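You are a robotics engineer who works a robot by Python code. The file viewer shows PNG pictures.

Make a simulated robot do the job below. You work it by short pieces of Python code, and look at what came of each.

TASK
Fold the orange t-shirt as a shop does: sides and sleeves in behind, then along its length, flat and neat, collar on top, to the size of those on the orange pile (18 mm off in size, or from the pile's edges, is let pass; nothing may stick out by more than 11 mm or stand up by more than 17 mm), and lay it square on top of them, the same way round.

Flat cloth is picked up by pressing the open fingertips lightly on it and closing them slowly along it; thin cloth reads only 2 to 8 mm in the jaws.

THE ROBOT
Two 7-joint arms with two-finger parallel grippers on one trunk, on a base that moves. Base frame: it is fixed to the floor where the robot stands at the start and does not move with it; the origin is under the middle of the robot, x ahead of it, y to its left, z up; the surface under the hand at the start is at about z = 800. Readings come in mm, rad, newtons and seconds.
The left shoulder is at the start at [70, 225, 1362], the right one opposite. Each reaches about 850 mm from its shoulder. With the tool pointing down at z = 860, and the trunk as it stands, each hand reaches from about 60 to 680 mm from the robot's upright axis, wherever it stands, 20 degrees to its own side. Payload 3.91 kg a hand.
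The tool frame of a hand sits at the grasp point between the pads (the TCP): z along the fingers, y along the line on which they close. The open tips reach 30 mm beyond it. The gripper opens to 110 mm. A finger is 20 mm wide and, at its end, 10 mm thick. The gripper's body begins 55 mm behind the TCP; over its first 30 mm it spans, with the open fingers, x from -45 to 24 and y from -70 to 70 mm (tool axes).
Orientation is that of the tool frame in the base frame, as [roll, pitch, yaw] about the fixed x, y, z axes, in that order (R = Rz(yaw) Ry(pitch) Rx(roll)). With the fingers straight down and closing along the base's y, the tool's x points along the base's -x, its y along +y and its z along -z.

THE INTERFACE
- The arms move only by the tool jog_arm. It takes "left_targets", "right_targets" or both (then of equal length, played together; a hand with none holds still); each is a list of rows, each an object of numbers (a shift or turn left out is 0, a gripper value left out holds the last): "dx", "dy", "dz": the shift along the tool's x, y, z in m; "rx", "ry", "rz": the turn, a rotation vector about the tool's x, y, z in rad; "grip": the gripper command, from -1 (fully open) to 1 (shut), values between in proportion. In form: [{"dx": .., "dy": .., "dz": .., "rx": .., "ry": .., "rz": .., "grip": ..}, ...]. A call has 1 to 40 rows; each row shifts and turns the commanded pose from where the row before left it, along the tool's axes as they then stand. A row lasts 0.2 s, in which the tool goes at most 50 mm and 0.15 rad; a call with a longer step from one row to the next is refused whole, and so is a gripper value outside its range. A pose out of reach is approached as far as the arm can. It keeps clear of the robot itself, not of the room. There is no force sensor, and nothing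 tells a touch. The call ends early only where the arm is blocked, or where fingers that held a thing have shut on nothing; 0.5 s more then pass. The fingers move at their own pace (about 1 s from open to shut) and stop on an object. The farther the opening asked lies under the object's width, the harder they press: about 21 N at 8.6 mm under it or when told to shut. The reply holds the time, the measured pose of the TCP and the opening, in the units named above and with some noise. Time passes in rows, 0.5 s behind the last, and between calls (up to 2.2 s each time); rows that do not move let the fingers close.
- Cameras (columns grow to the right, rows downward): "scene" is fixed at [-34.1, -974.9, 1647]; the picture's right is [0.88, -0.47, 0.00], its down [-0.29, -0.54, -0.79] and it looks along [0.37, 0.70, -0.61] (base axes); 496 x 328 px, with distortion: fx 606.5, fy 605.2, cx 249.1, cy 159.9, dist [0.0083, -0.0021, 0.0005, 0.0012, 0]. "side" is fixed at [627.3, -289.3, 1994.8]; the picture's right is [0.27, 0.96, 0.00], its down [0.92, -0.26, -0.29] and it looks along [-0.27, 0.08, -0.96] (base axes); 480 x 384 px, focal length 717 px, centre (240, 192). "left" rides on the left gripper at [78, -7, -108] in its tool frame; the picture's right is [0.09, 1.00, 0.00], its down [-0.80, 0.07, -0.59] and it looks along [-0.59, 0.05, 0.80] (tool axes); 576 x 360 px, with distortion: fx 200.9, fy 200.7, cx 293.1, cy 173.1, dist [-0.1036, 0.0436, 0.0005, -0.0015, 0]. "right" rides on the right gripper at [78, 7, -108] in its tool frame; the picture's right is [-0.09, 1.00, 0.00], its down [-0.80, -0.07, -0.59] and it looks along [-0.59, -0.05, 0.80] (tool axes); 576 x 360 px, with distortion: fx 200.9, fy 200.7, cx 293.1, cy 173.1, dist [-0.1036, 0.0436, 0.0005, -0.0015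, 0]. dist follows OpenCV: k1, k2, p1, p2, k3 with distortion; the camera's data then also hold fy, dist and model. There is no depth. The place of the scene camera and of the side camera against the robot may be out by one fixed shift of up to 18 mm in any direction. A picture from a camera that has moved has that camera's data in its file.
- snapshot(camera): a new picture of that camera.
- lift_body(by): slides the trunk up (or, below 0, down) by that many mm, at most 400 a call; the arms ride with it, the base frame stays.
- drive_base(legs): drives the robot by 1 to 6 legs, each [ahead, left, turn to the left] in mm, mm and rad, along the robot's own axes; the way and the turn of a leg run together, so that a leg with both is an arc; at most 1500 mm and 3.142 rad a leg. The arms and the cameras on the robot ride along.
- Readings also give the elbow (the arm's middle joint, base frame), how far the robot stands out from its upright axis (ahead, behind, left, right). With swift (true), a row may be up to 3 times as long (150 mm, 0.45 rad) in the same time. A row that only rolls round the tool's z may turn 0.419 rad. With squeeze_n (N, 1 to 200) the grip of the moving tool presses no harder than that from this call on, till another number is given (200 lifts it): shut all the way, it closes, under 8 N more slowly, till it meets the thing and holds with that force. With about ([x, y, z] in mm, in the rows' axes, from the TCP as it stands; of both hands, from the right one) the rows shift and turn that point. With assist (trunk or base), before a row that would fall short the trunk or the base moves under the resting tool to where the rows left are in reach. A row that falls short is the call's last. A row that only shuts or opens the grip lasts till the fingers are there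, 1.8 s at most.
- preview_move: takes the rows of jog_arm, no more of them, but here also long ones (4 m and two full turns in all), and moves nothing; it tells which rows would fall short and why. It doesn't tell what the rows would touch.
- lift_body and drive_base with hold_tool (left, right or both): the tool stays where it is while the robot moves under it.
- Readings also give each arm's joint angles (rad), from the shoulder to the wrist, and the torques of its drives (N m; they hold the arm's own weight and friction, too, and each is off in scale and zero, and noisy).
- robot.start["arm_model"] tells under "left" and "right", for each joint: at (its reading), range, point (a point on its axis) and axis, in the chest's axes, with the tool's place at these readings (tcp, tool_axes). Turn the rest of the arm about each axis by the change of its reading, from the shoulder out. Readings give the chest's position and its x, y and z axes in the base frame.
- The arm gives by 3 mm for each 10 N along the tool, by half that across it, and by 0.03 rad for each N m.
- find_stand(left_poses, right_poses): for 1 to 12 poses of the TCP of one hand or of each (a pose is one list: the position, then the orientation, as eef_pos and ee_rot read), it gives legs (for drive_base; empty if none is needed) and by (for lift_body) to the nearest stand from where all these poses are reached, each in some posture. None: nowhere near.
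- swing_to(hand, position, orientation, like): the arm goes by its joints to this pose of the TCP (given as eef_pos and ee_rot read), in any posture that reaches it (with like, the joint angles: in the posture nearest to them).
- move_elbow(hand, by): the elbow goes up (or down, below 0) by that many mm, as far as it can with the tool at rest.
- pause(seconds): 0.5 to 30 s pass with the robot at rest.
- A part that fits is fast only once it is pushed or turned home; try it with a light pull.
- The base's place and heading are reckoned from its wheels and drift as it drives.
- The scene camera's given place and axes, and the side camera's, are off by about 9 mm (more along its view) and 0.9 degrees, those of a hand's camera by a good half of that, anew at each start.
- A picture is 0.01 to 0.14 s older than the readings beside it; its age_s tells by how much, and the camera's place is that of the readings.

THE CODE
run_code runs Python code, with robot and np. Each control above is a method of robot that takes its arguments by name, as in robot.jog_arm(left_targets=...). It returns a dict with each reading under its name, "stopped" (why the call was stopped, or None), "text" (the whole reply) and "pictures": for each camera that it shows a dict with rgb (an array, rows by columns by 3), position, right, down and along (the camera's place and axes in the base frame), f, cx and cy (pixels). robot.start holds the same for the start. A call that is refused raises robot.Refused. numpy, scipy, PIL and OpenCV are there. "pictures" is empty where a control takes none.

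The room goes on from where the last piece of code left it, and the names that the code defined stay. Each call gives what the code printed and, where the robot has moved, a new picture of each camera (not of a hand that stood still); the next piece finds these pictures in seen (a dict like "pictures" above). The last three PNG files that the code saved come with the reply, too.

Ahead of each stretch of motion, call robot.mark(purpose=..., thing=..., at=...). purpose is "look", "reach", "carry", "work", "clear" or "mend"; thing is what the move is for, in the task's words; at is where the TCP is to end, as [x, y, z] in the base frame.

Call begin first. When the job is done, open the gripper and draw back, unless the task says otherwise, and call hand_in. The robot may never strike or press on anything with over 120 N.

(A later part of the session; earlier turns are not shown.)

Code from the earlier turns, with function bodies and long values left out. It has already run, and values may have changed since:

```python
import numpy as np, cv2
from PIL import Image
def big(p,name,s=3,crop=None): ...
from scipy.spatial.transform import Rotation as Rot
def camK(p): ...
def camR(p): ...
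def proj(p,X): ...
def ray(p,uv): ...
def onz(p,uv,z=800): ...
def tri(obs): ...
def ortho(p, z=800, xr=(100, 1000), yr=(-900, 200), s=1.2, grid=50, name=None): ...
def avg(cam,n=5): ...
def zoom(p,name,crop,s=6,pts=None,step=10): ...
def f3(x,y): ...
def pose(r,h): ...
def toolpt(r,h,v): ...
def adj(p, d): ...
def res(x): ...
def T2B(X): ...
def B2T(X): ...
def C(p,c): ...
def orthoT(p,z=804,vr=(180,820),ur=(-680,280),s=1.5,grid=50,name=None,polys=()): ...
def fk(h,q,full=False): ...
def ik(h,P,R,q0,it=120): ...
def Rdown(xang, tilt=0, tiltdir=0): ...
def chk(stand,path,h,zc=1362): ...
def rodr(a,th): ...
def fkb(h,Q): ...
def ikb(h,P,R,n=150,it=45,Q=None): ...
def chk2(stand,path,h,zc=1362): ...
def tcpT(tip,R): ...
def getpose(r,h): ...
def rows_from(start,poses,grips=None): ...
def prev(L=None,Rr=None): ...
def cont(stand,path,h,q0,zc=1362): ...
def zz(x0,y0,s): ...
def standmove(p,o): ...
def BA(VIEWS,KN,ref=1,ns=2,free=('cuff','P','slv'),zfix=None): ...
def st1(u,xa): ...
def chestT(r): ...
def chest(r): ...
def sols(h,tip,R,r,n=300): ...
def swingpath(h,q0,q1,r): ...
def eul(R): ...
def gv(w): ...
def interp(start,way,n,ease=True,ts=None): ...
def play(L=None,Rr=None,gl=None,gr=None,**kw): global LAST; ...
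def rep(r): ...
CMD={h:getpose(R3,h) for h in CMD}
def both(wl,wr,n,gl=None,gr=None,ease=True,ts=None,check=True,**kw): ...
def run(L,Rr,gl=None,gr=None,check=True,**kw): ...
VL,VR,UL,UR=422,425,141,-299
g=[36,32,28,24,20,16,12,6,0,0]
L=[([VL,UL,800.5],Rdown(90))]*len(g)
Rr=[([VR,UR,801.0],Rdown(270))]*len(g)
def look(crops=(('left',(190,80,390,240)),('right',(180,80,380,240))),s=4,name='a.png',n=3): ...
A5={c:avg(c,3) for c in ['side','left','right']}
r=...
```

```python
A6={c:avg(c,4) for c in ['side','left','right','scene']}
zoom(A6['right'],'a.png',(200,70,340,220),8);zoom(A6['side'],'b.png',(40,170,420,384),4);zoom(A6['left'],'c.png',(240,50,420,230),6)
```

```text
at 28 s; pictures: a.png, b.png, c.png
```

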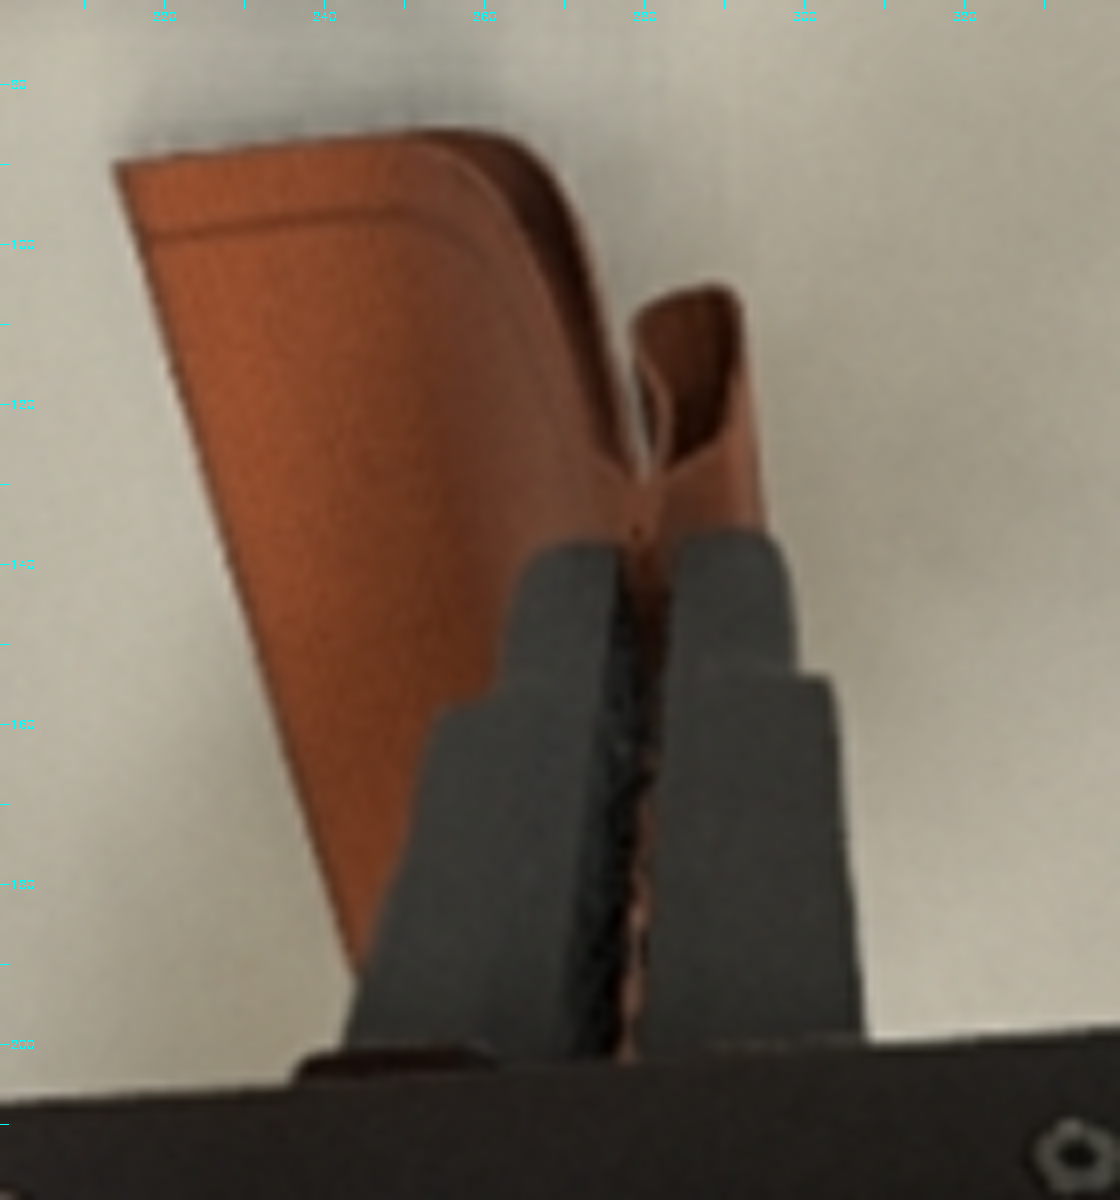

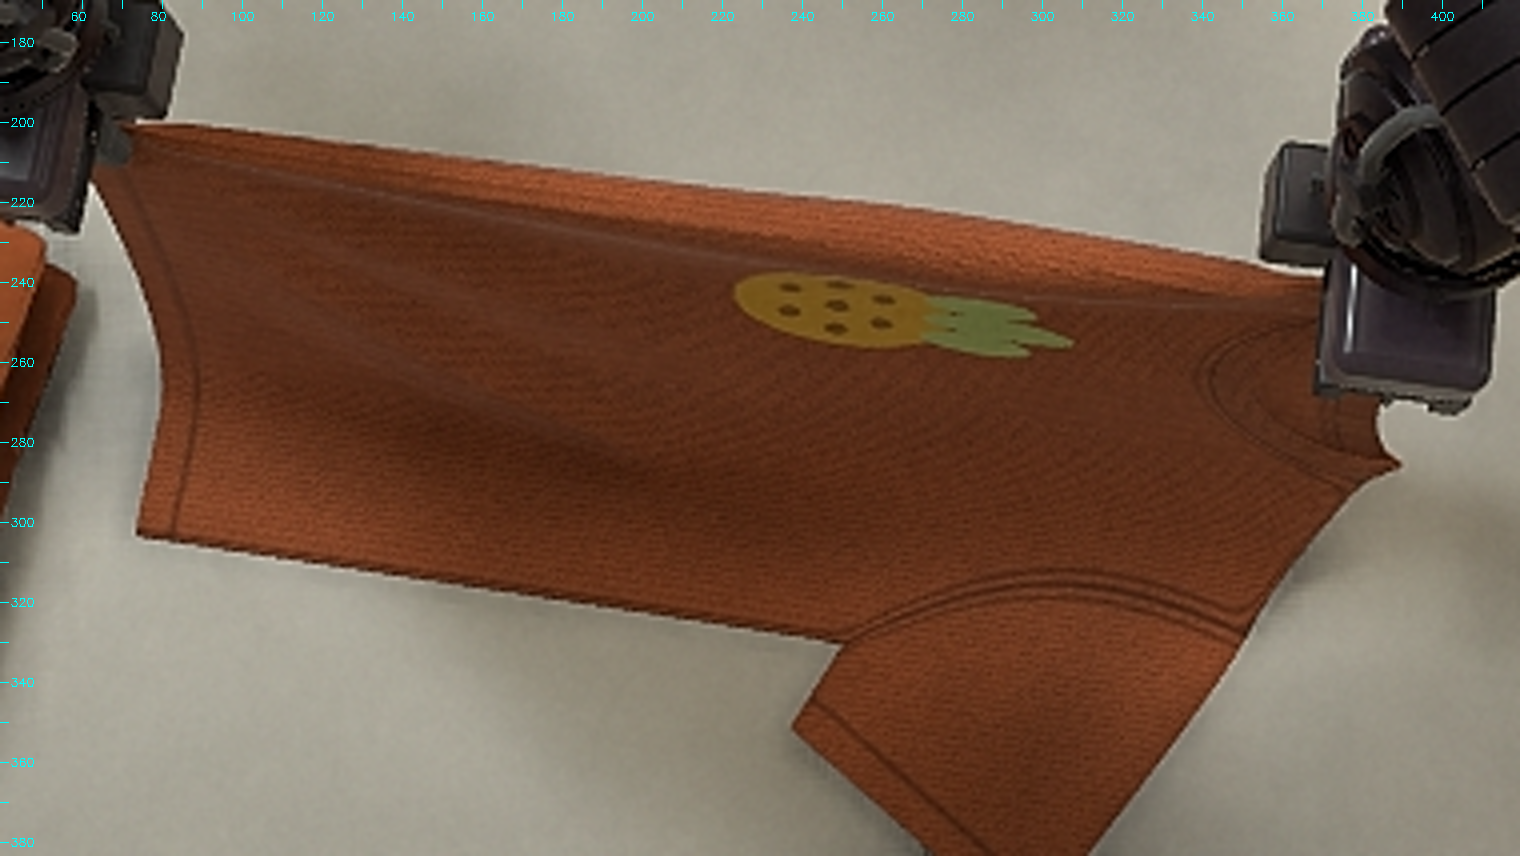

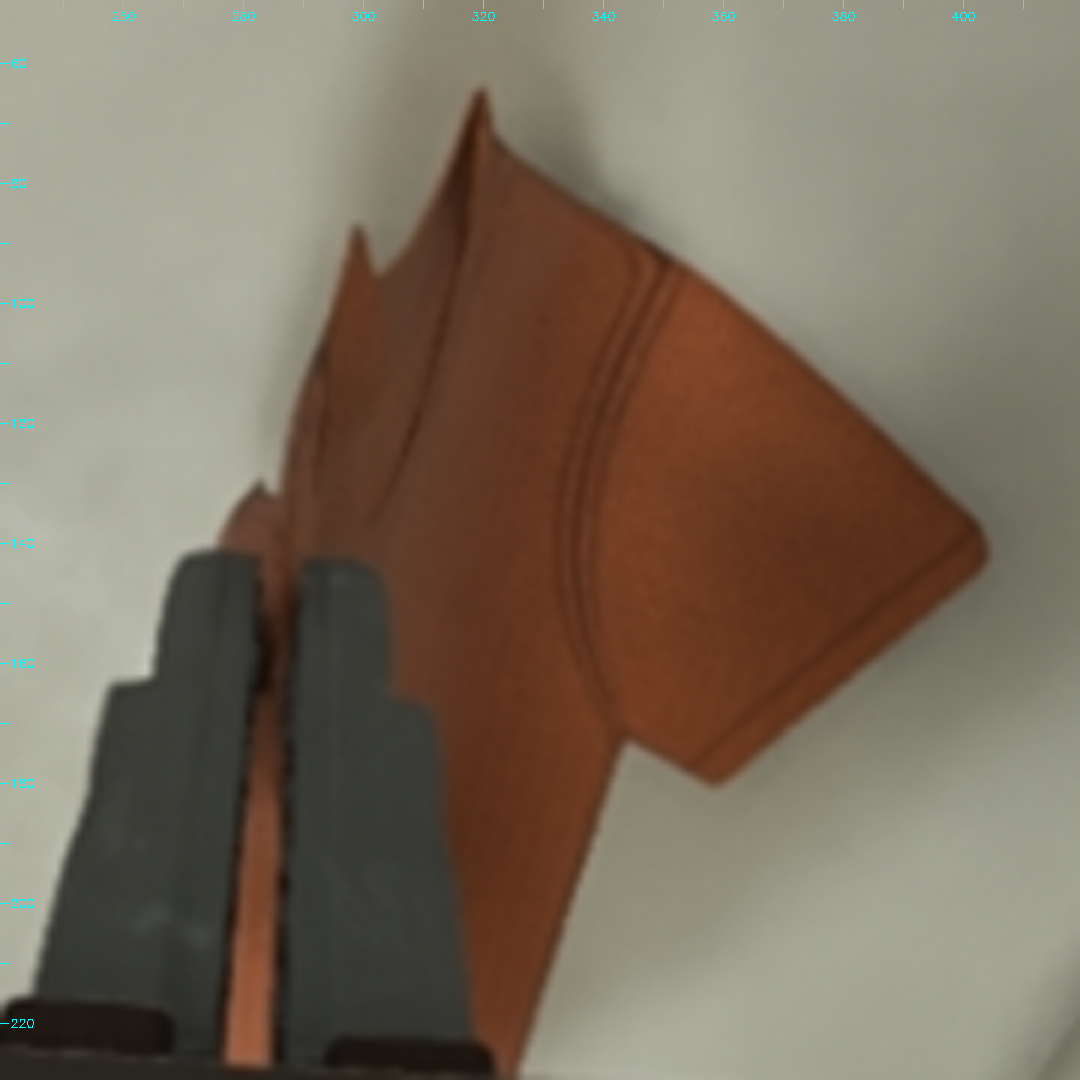

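```python
def marg(stand,h,tip,R,zc=1362):
    v,u,a=stand;Rb=Rot.from_euler('z',a,degrees=True).as_matrix()
    Q,m,el=ikb(h,Rb.T@(tcpT(tip,R)-[v,u,zc])-[7,0,0],Rb.T@R,n=80,it=35)
    k=(Q[:,4]<0.9)&(Q[:,5]>-1.2)&(Q[:,1]<1.7) if len(Q) else []
    return round(m[k].max(),2) if np.any(k) else -1
for g in (360,400):
  for st in [(10,-85,0),(10,-150,15),(10,-230,25),(10,-300,35)]:
    print(g,st,[marg(st,'left',[g+15,-73,z],Rdown(180)) for z in (802,1080)],[marg(st,'right',[g+180,-73,z],Rdown(0)) for z in (802,1080)])
for st in [(-40,-464,-4),(10,-330,-20),(10,-330,-10),(0,-400,-10),(10,-280,-25)]:
    print(st,[[marg(st,h,p+d,Rdown(xa,t,-4.5)) for p,t in ((np.array([700,-474,1080]),35),(np.array([600,-467,960]),35),(np.array([460,-456,845]),45))] for h,d,xa in (('left',np.array([6,82,0]),85.5),('right',np.array([-6,-82,0]),265.5))])
```

```text
360 (10, -85, 0) [np.float64(0.26), np.float64(0.23)] [np.float64(0.28), np.float64(0.3)]
360 (10, -150, 15) [np.float64(0.41), np.float64(0.08)] [np.float64(0.44), np.float64(0.21)]
360 (10, -230, 25) [np.float64(0.43), np.float64(0.18)] [np.float64(0.43), np.float64(0.26)]
360 (10, -300, 35) [np.float64(0.4), np.float64(0.26)] [np.float64(0.44), np.float64(0.29)]
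400 (10, -85, 0) [np.float64(0.34), np.float64(0.16)] [np.float64(0.18), np.float64(0.29)]
400 (10, -150, 15) [np.float64(0.41), np.float64(0.11)] [np.float64(0.39), np.float64(0.24)]
400 (10, -230, 25) [np.float64(0.39), np.float64(0.27)] [np.float64(0.42), np.float64(0.22)]
400 (10, -300, 35) [np.float64(0.32), np.float64(0.29)] [np.float64(0.36), np.float64(0.23)]
(-40, -464, -4) [[np.float64(0.57), np.float64(0.8), np.float64(0.81)], [np.float64(0.51), np.float64(0.7), np.float64(0.89)]]
(10, -330, -20) [[np.float64(0.38), np.float64(0.49), np.float64(0.22)], [np.float64(0.53), np.float64(0.72), np.float64(0.83)]]
(10, -330, -10) [[np.float64(0.46), np.float64(0.56), np.float64(0.68)], [np.float64(0.59), np.float64(0.78), np.float64(0.73)]]
(0, -400, -10) [[np.float64(0.47), np.float64(0.59), np.float64(0.77)], [np.float64(0.55), np.float64(0.73), np.float64(0.82)]]
(10, -280, -25) [[np.float64(0.34), np.float64(0.44), np.float64(0.26)], [np.float64(0.46), np.float64(0.74), np.float64(0.87)]]
at 28 s; pictures: none, as the robot has not moved
```

```python
s4=zz(40,170,4)
print(B2T(onz(C(A6['side'],'side'),[s4(136,534),s4(500,590),s4(843,643),s4(792,726)],801)).round(1))
robot.mark(purpose='work',thing='orange t-shirt: lift it clear to lay the far side under',at=T2B([385,UR,1222]).tolist())
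r=both([([445,UL+4,1100],Rdown(90)),([385,UL+4,1192],Rdown(90))],[([445,UR-4,1100],Rdown(270)),([385,UR-4,1192],Rdown(270))],12)
look(crops=(('left',(190,40,390,240)),('right',(180,40,380,240))),s=4,name='b.png')
```

```text
[[ 575.8 -312.5  801. ]
 [ 578.  -160.5  801. ]
 [ 580.2  -18.8  801. ]
 [ 615.7  -34.9  801. ]]
left [ 382.6  142.7 1192.1] err [-2.4 -2.3  0.1] [ 0.3 -0.2  0. ] w 3.7 tq [15.31, -5.23, 5.91, -3.4, -0.37, -0.47, 0.02]
right [ 384.3 -303.1 1192. ] err [-0.7 -0.1  0. ] [-0.1  0.2  0.1] w 3.7 tq [8.95, -4.66, 5.3, -5.51, -0.23, -0.22, -0.02]
at 33 s; pictures: scene, right, left, side, b.png
```

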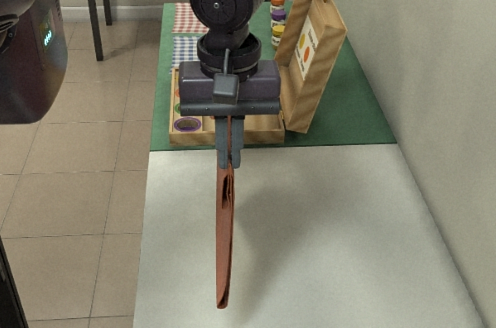

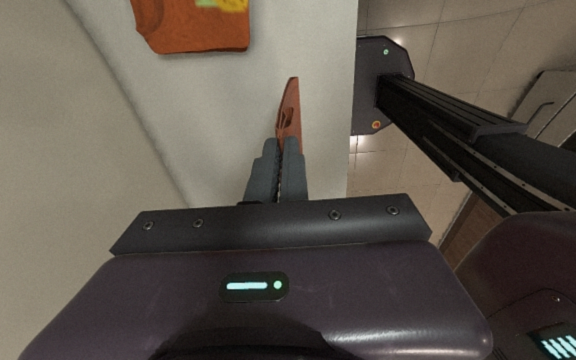

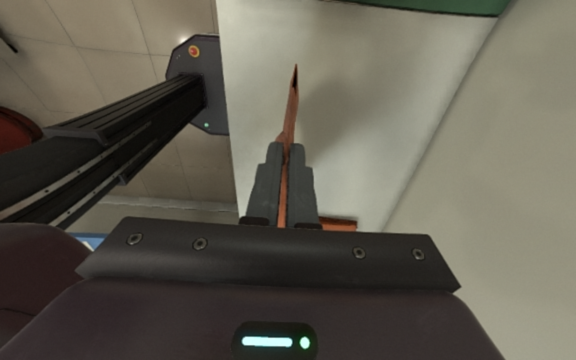

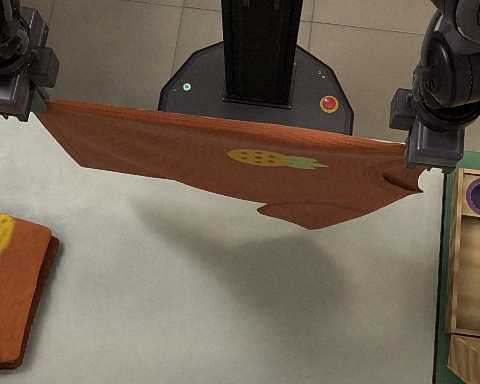

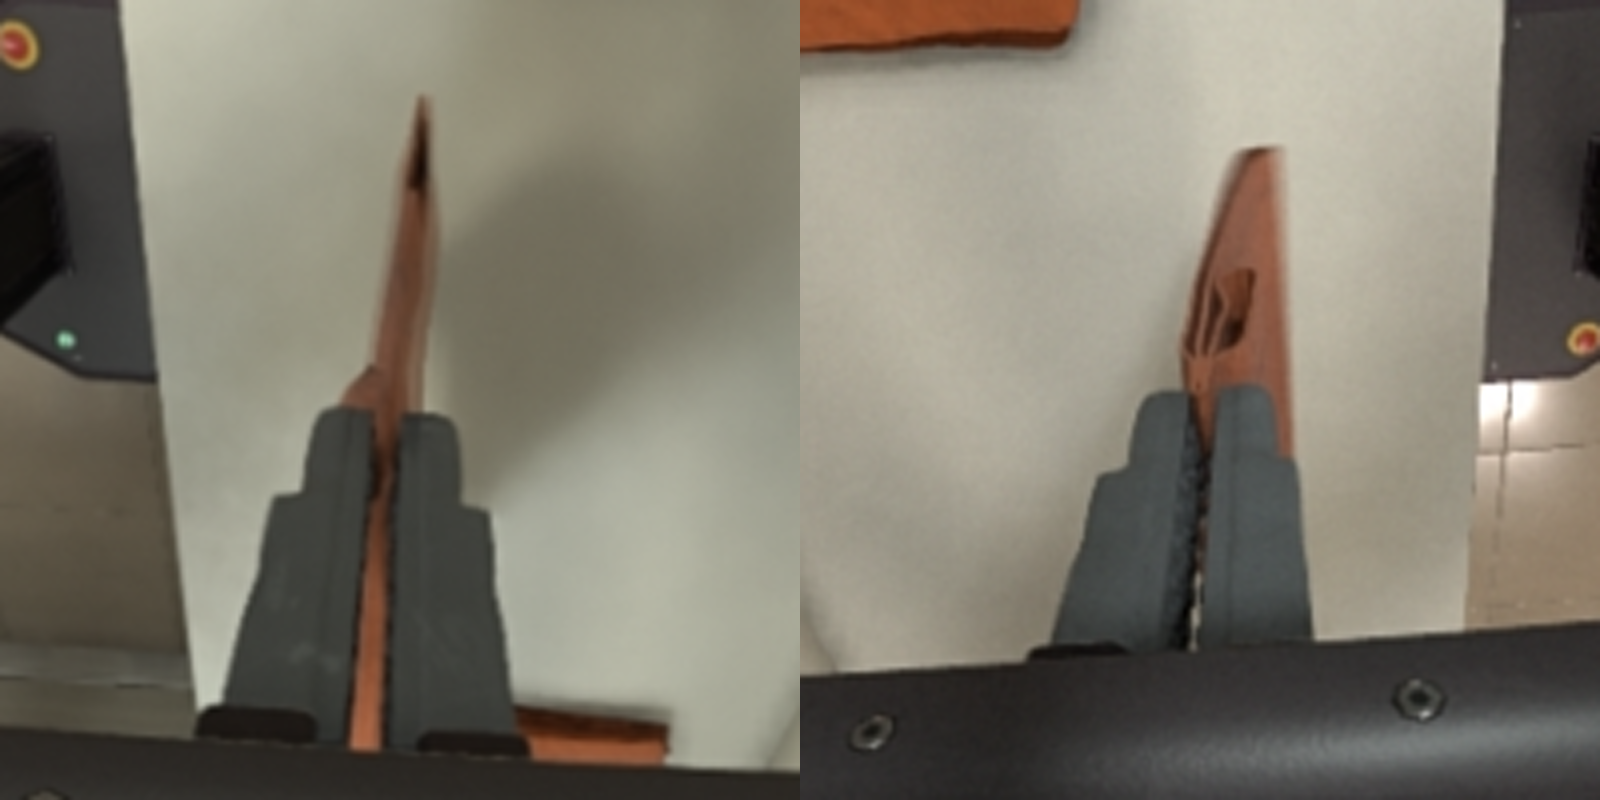

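```python
A7={c:avg(c,2) for c in ['side','scene']}
def onv(p,uv,v):
    r=B2T(ray(p,uv));o=B2T(p['position']);return o+r*((v-o[0])/r[:,0])[:,None]
def onu(p,uv,u):
    r=B2T(ray(p,uv));o=B2T(p['position']);return o+r*((u-o[1])/r[:,1])[:,None]
def orthoV(p,v,ur=(-360,240),zr=(780,1240),s=2.2,name='a.png'):
    U,Z=np.meshgrid(ur[1]-np.arange(int((ur[1]-ur[0])*s))/s,zr[1]-np.arange(int((zr[1]-zr[0])*s))/s)
    uv=proj(p,T2B(np.c_[np.full(U.size,v),U.ravel(),Z.ravel()])).astype(np.float32)
    im=cv2.remap(p['rgb'],uv[:,0].reshape(U.shape),uv[:,1].reshape(U.shape),cv2.INTER_CUBIC)
    for z in range(zr[0],zr[1],20): cv2.putText(im,'- %d'%z,(0,int((zr[1]-z)*s)+4),0,.4,(255,255,0),1)
    for u in range(ur[0],ur[1],40): cv2.putText(im,'|%d'%u,(int((ur[1]-u)*s),12),0,.4,(255,255,0),1)
    Image.fromarray(im).save(name)
orthoV(C(A7['side'],'side'),385)
zoom(A7['scene'],'b.png',(180,140,280,328),6)
```

```text
at 33 s; pictures: a.png, b.png
```

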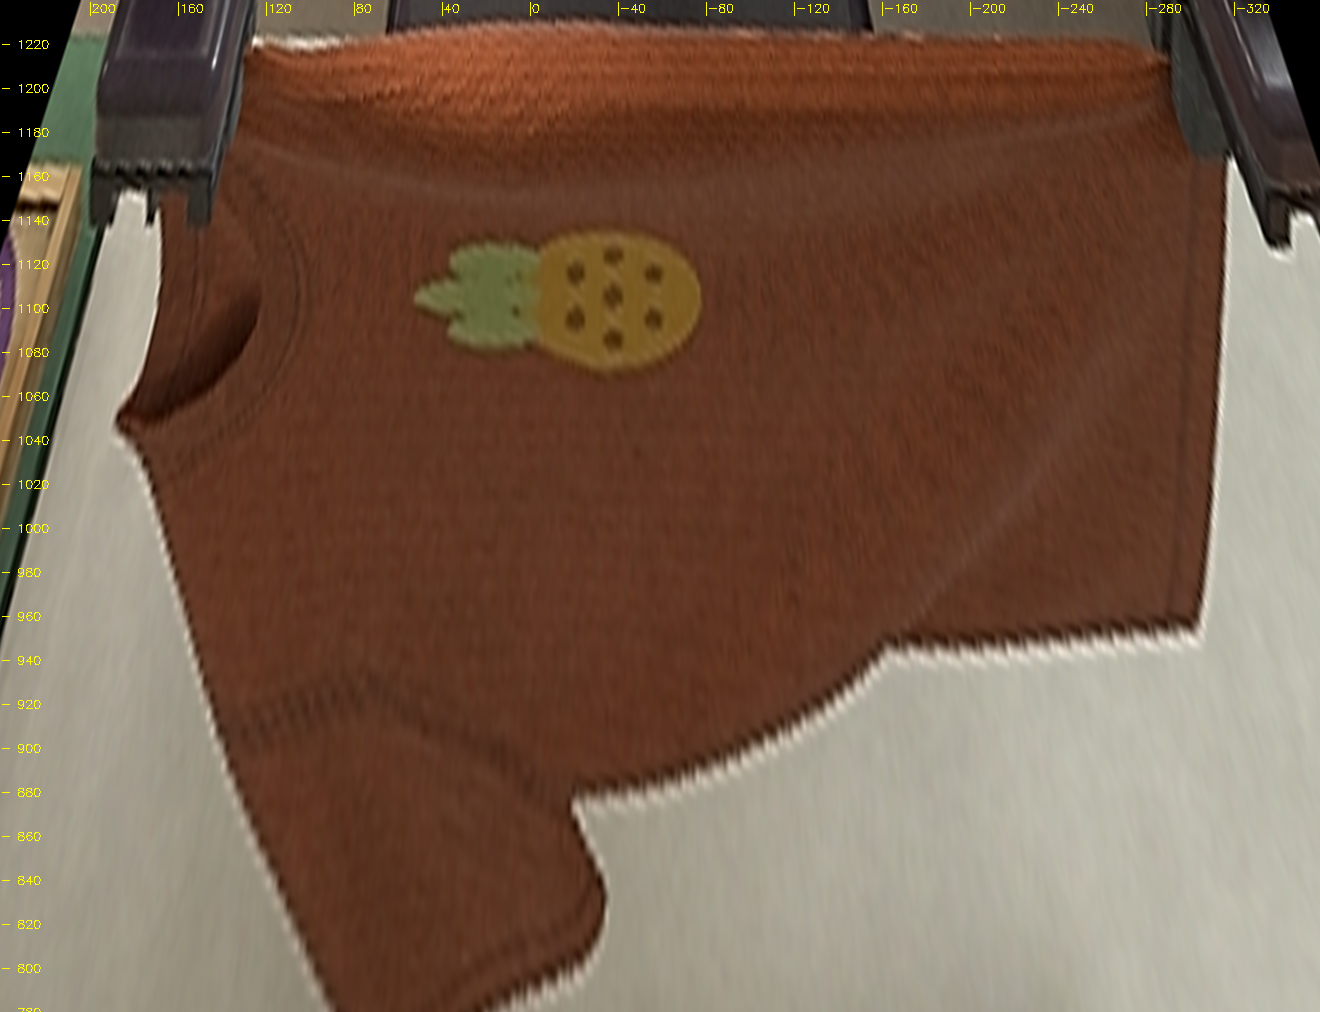

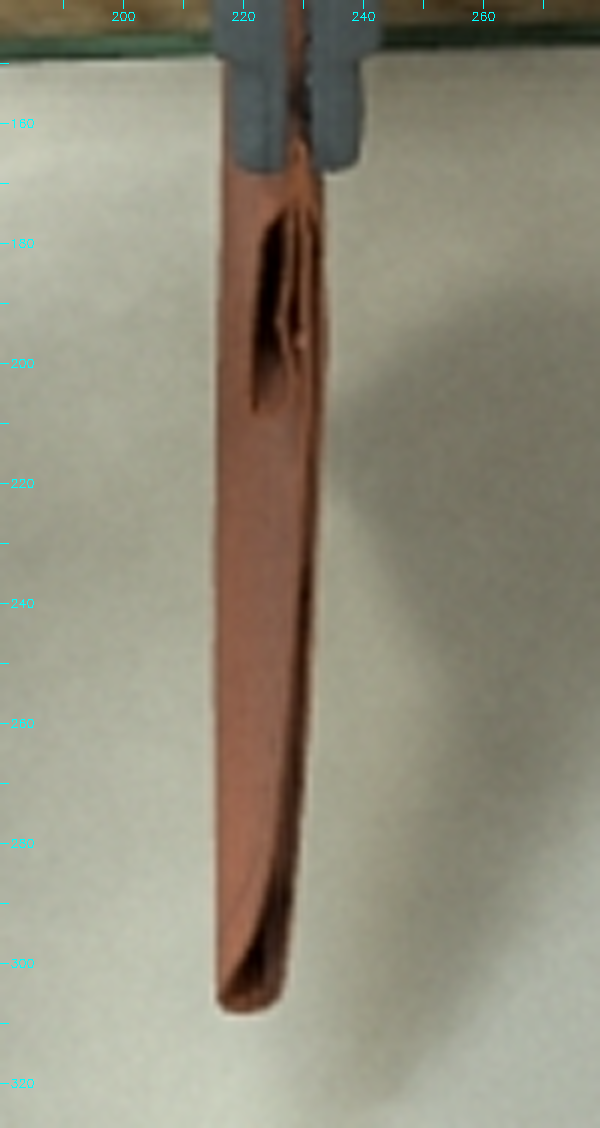

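```python
UL2,UR2=UL+4,UR-4
def pair(way,n,**kw):
    return both([([w[0],UL2,w[1]],Rdown(90,w[2] if len(w)>2 else 0)) for w in way],[([w[0],UR2,w[1]],Rdown(270,w[2] if len(w)>2 else 0)) for w in way],n,**kw)
robot.mark(purpose='work',thing='orange t-shirt: lay the far side and sleeve flat, to go in behind',at=T2B([600,UR2,1030]).tolist())
r=pair([(400,1170),(445,1135),(530,1062),(600,1000)],20)
A8={c:avg(c,2) for c in ['side','left','right','scene']}
orthoT(C(A8['side'],'side'),z=801,vr=(300,720),ur=(-360,240),s=2.2,grid=20,name='a.png')
look(crops=(('left',(150,40,350,240)),('right',(220,40,420,240))),s=4,name='b.png')
```

```text
left [ 599.3  142.7 1001.8] err [-0.7 -2.3  1.8] [ 0.4 -0.3 -0.1] w 3.7 tq [29.67, -0.39, 5.45, -2.86, -0.27, -0.33, 0.08]
right [ 599.8 -303.1 1000. ] err [-0.2 -0.1  0. ] [-0.1  0.2  0.2] w 3.7 tq [17.71, 0.52, 4.82, -5.05, -0.02, -0.27, -0.07]
at 38 s; pictures: scene, right, left, side, a.png, b.png
```

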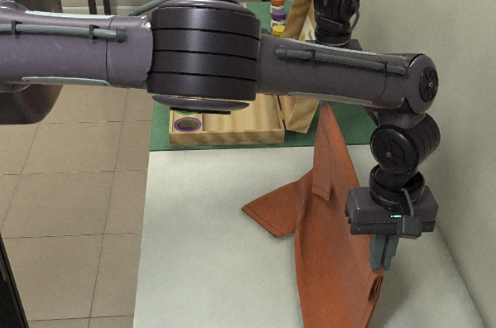

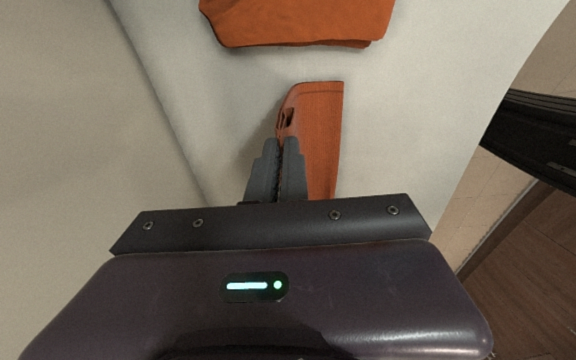

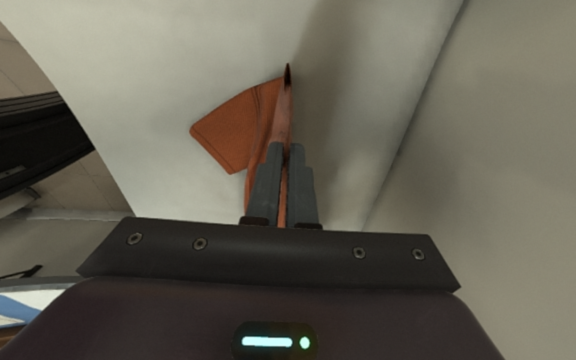

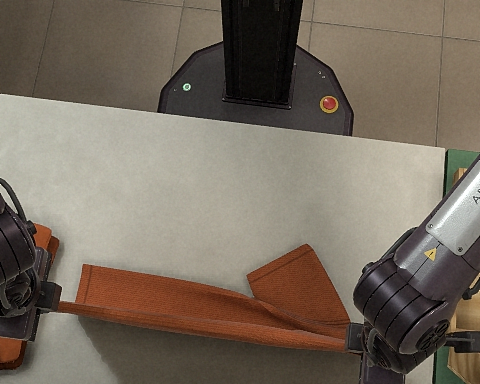

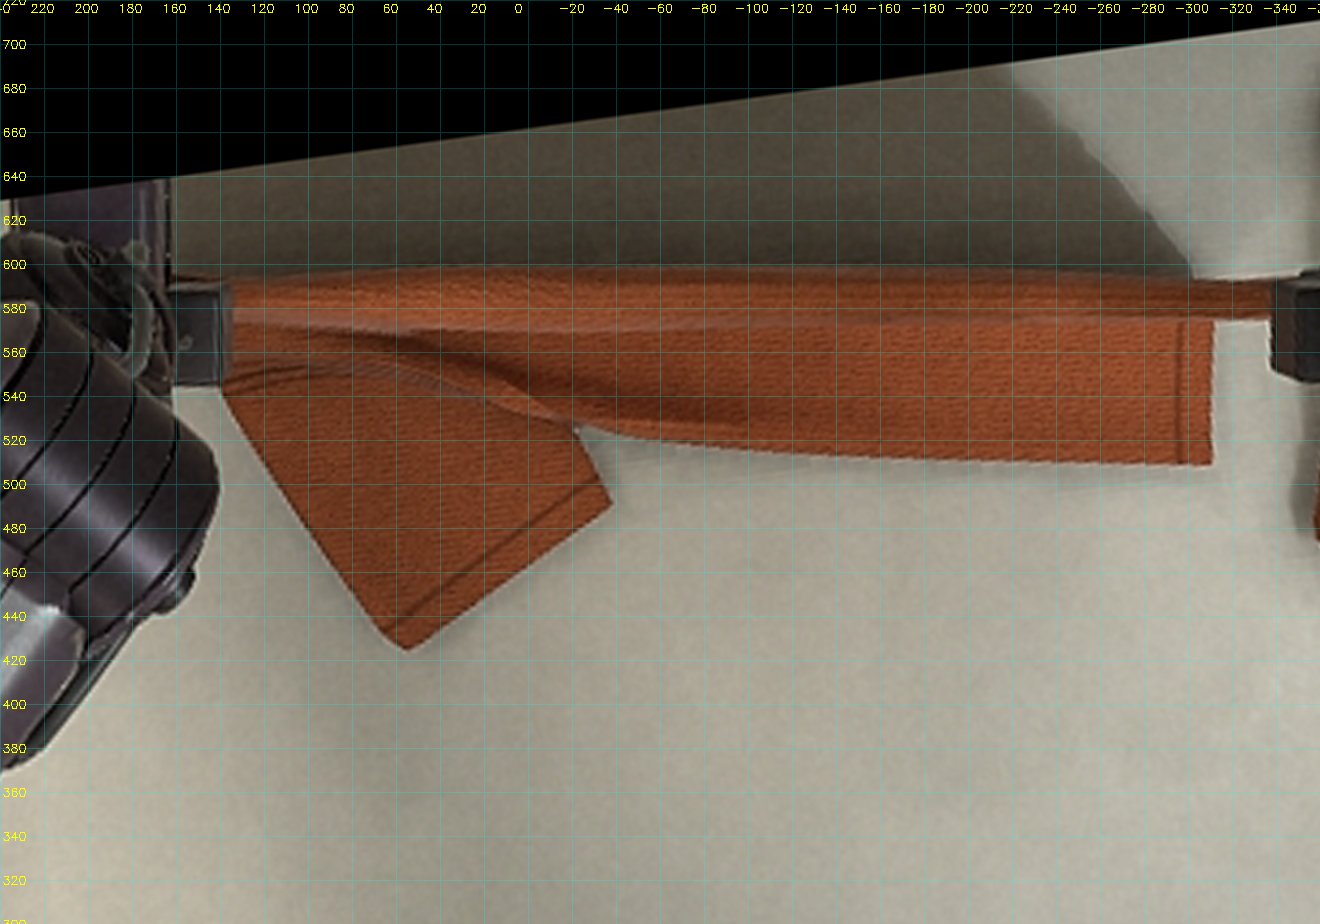

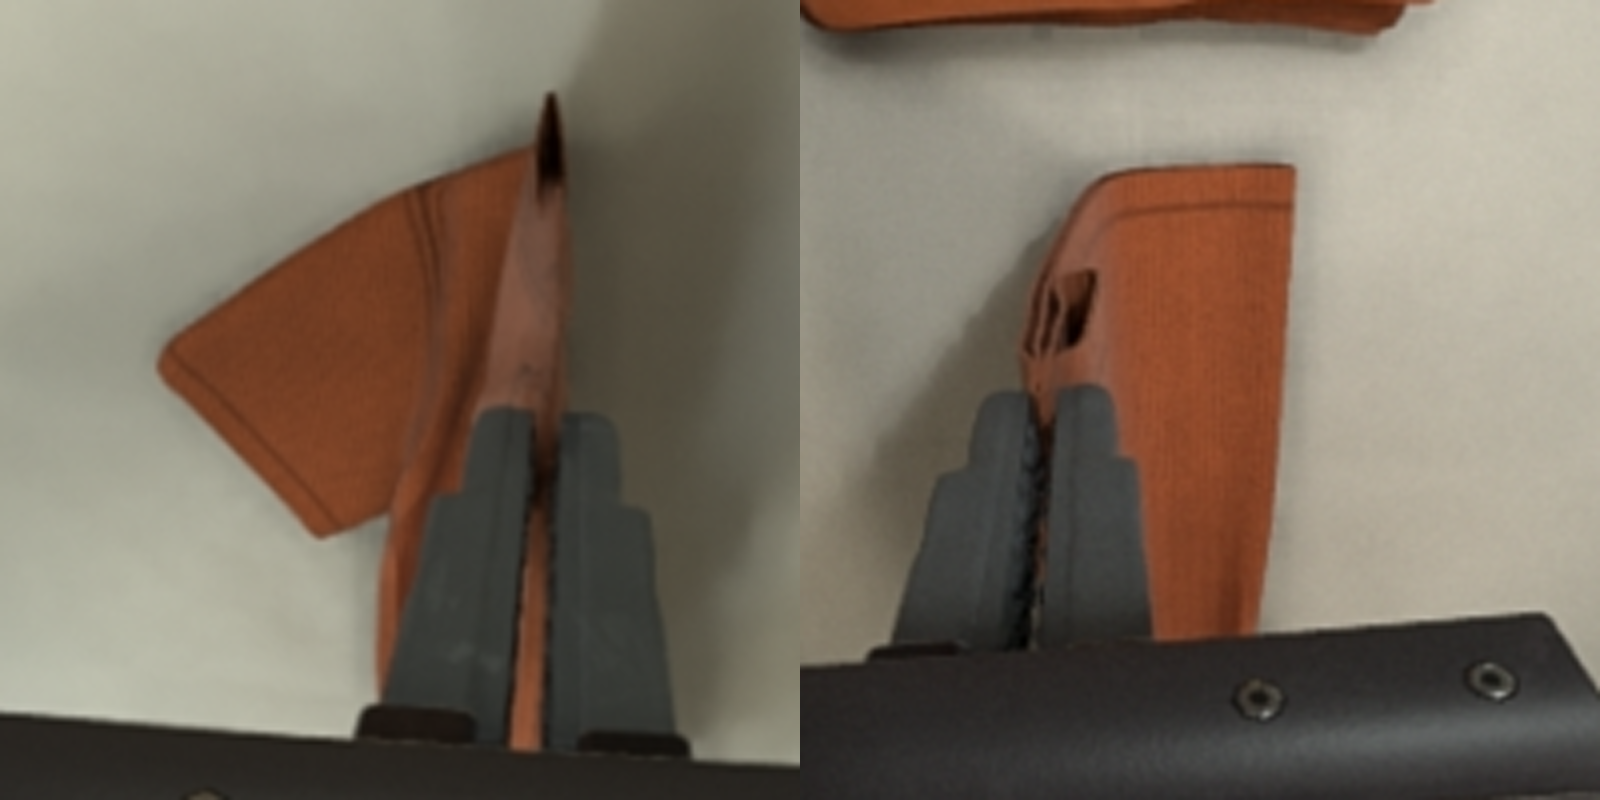

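```python
zoom(A8['scene'],'a.png',(225,90,400,328),5);zoom(A8['side'],'b.png',(180,230,380,370),7)
```

```text
at 38 s; pictures: a.png, b.png
```

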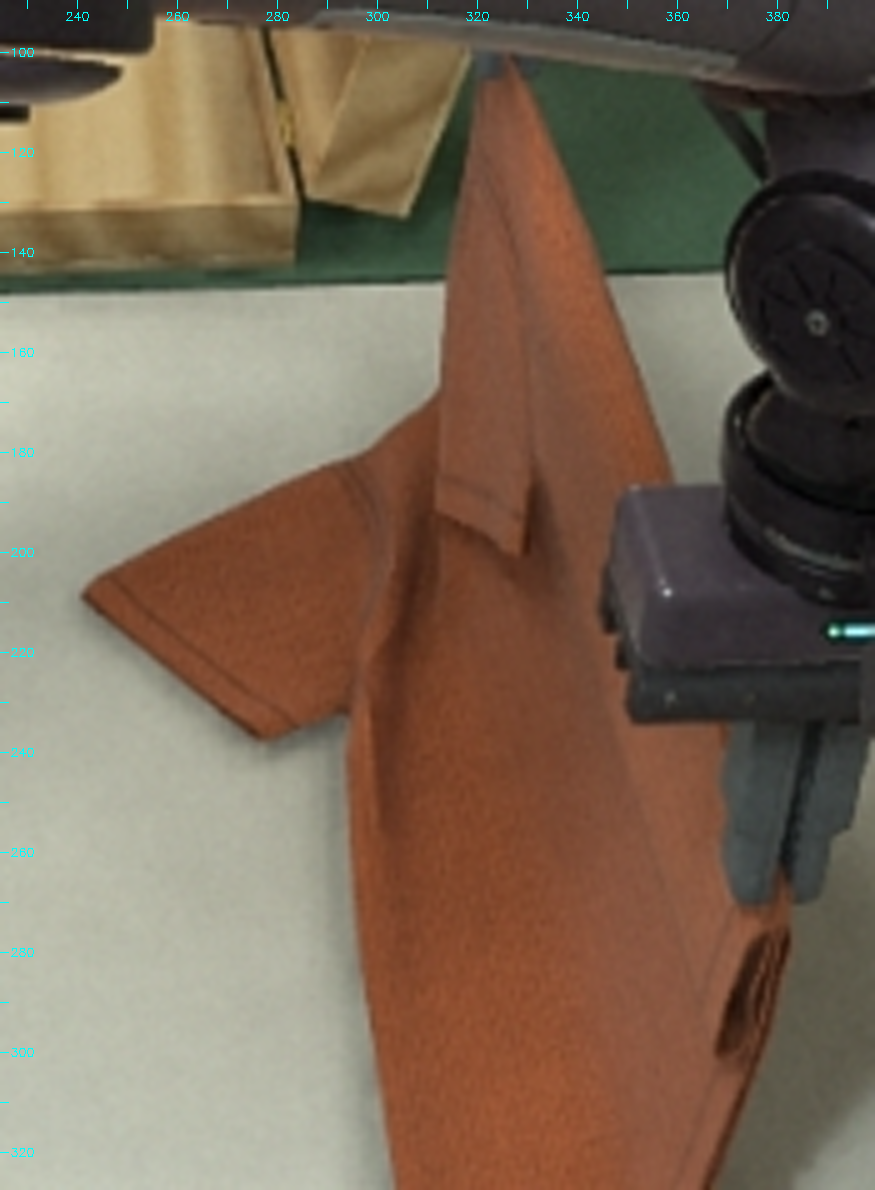

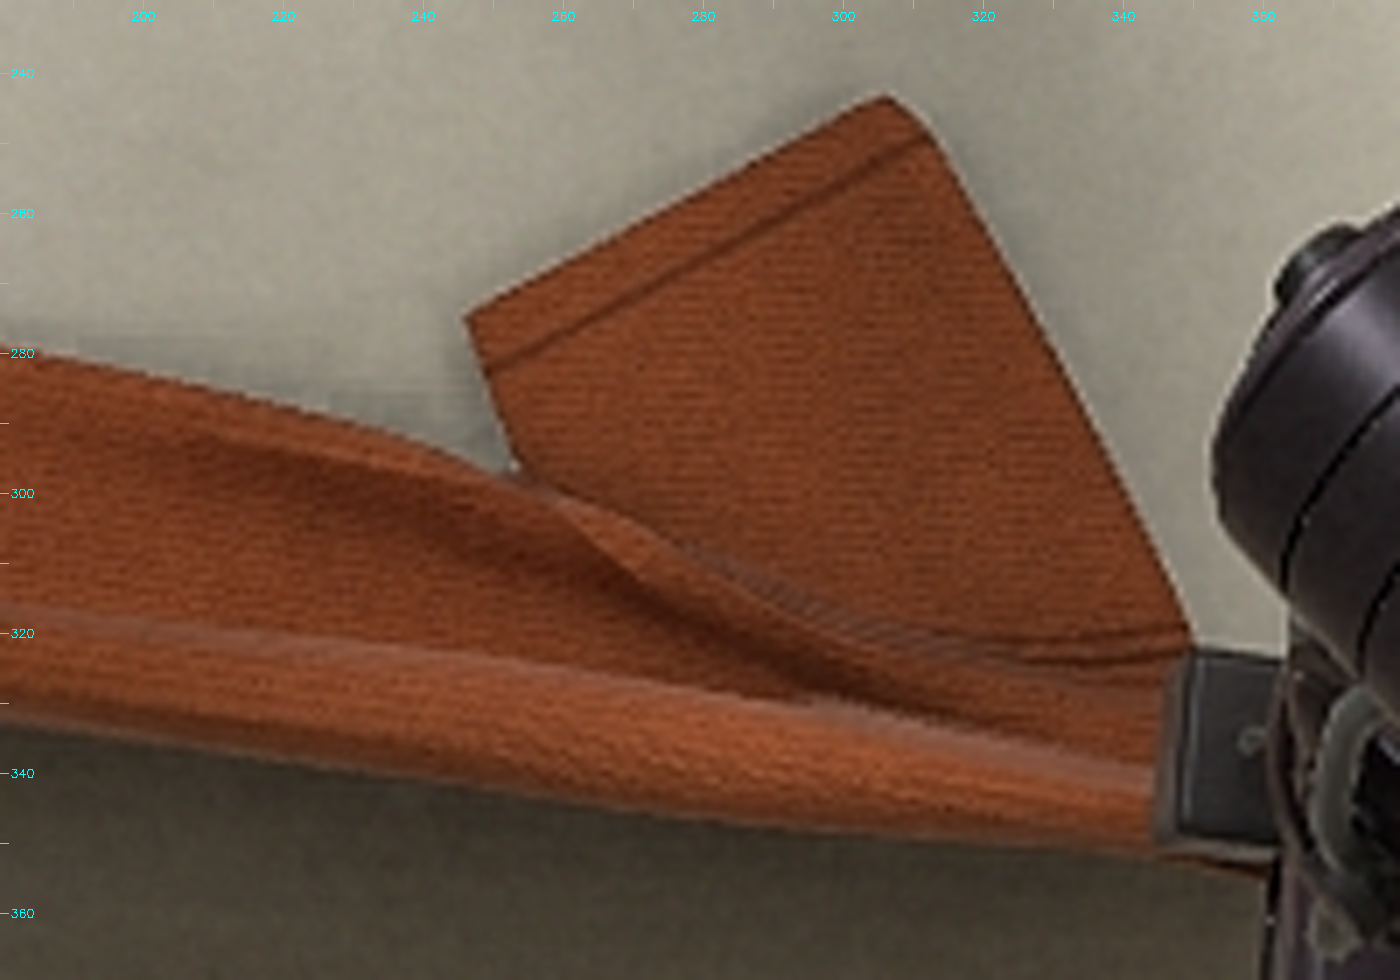

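```python
robot.mark(purpose='work',thing='orange t-shirt: draw the far side flat',at=T2B([650,UR2,1032]).tolist())
r=pair([(658,1003,15)],8)
def views(vr=(360,700),ur=(-360,240),z=801,n=2,hand=(('left',(150,40,350,240)),('right',(220,40,420,240)))):
    A={c:avg(c,n) for c in ['side','left','right','scene']}
    orthoT(C(A['side'],'side'),z=z,vr=vr,ur=ur,s=2.4,grid=20,name='a.png')
    Image.fromarray(np.hstack([cv2.resize(A[c]['rgb'][y0:y1,x0:x1],None,fx=800/(x1-x0),fy=800/(x1-x0),interpolation=cv2.INTER_CUBIC) for c,(x0,y0,x1,y1) in hand])).save('b.png')
    return A
A9=views();zoom(A9['scene'],'c.png',(225,90,440,328),4)
```

```text
left [ 657.7  142.7 1004.8] err [-0.3 -2.3  1.8] [ 0.4 -0.2 -0.2] w 3.7 tq [30.44, -0.04, 6.34, -2.68, -0.02, -0.68, 0.06]
right [ 657.7 -302.9 1002.6] err [-0.3  0.1 -0.4] [-0.   0.2  0.2] w 3.7 tq [18.53, 0.93, 6.18, -4.28, 0.24, -0.4, 0.07]
at 41 s; pictures: scene, right, left, side, a.png, b.png, c.png
```

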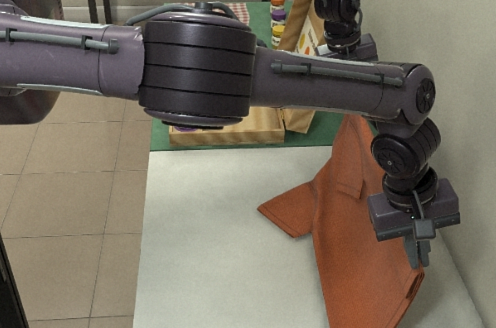

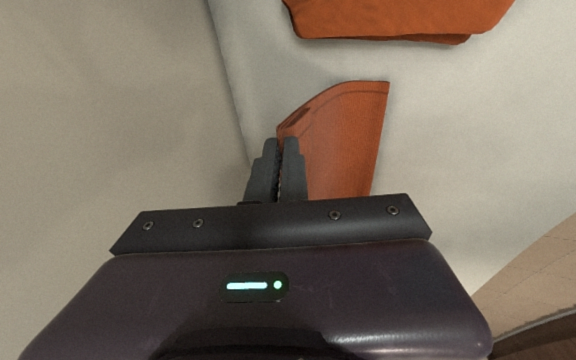

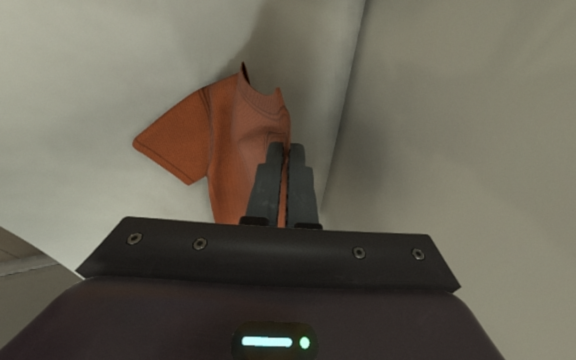

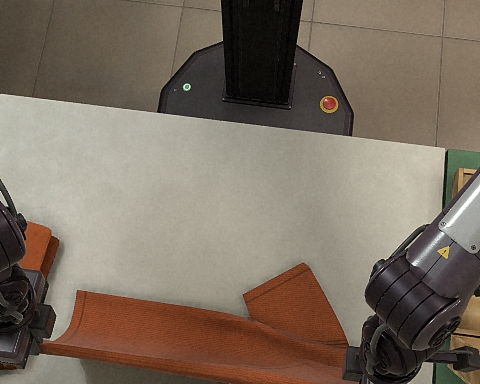

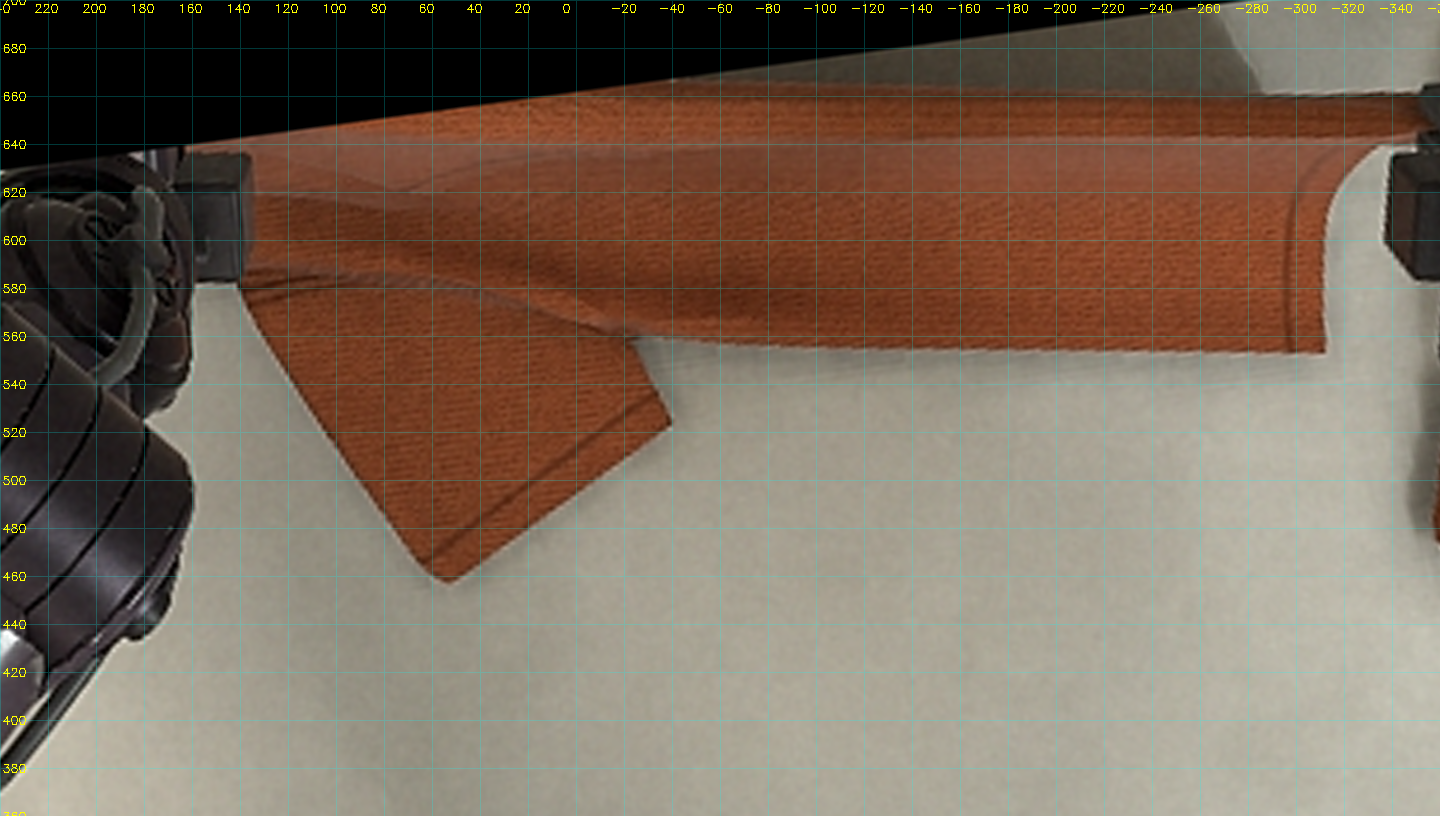

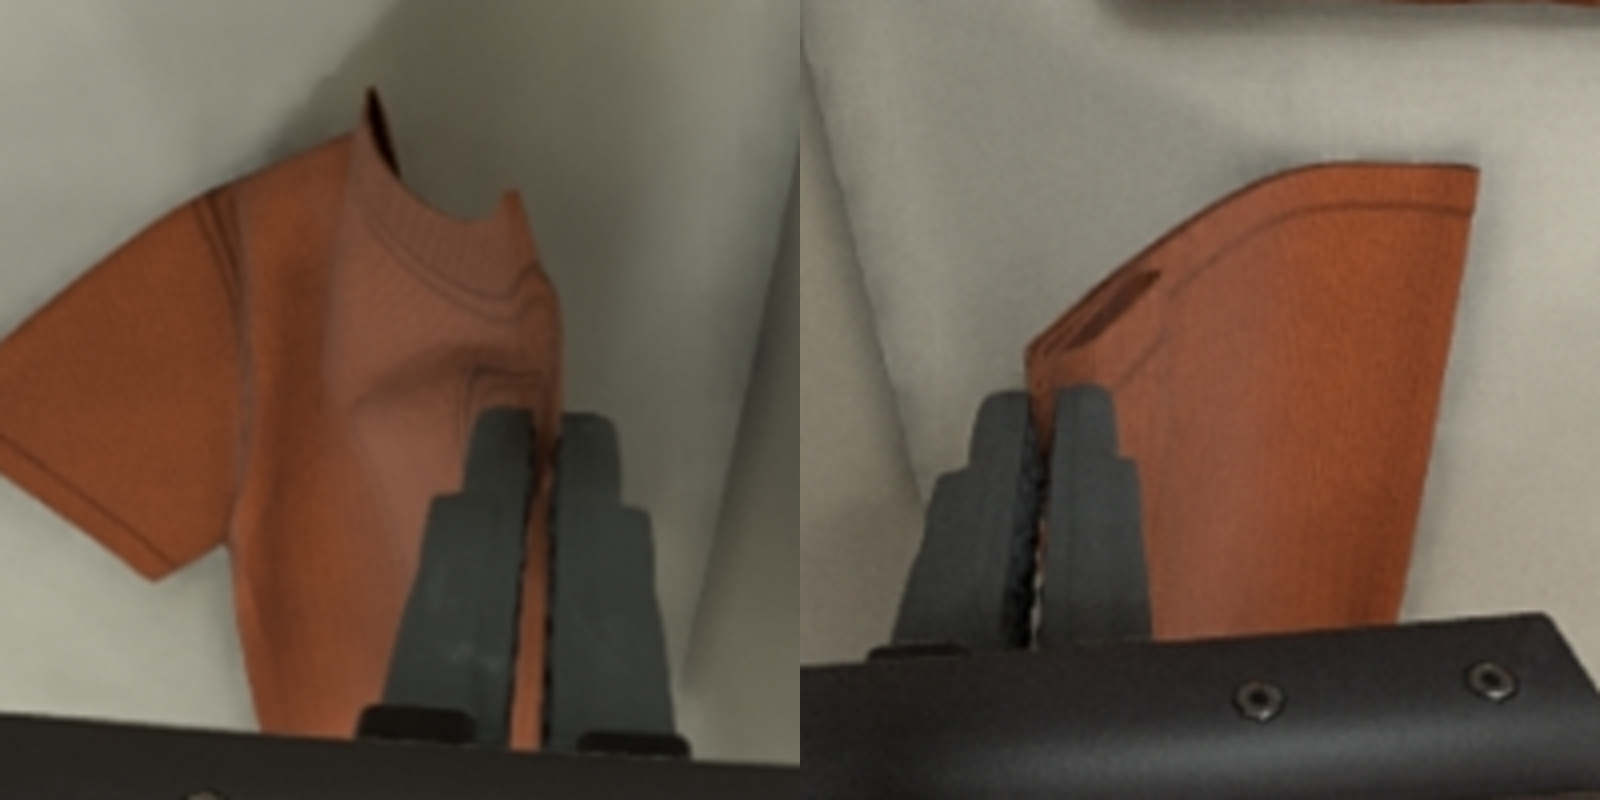

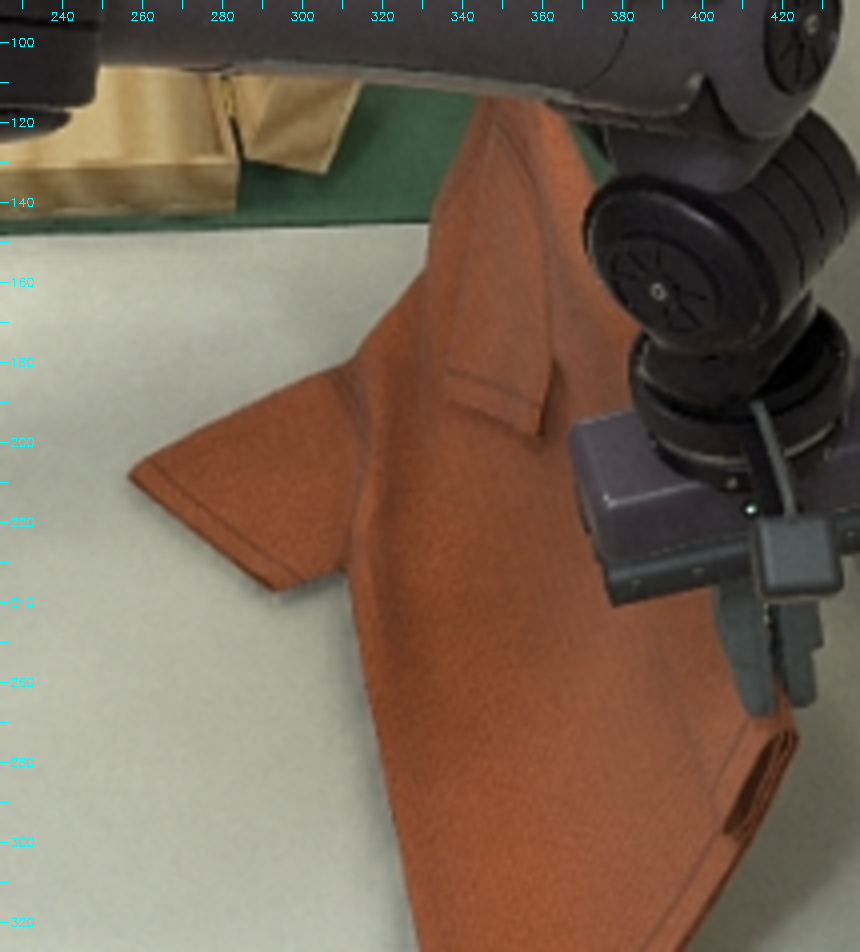

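```python
robot.mark(purpose='work',thing='orange t-shirt: fold the front over, sides and sleeves in behind',at=T2B([440,UR2,835]).tolist())
UL2,UR2=UL+3,UR-3
r=pair([(636,974,18),(590,932,24),(548,893,30)],14)
A10=views(hand=(('left',(170,20,410,240)),('right',(150,20,390,240))));zoom(A10['scene'],'c.png',(225,90,440,328),4)
```

```text
left [548.  142.3 894.3] err [-0.  -1.7  1.3] [ 0.4 -0.4 -0.2] w 3.7 tq [21.72, 0.24, 6.91, 0.4, 0.39, -0.93, 0.13]
right [ 547.6 -302.6  892.9] err [-0.4 -0.6 -0.1] [-0.1  0.2 -0.1] w 3.3 tq [14.01, 0.91, 6.54, -0.42, 0.58, -0.59, 0.04]
at 45 s; pictures: scene, right, left, side, a.png, b.png, c.png
```

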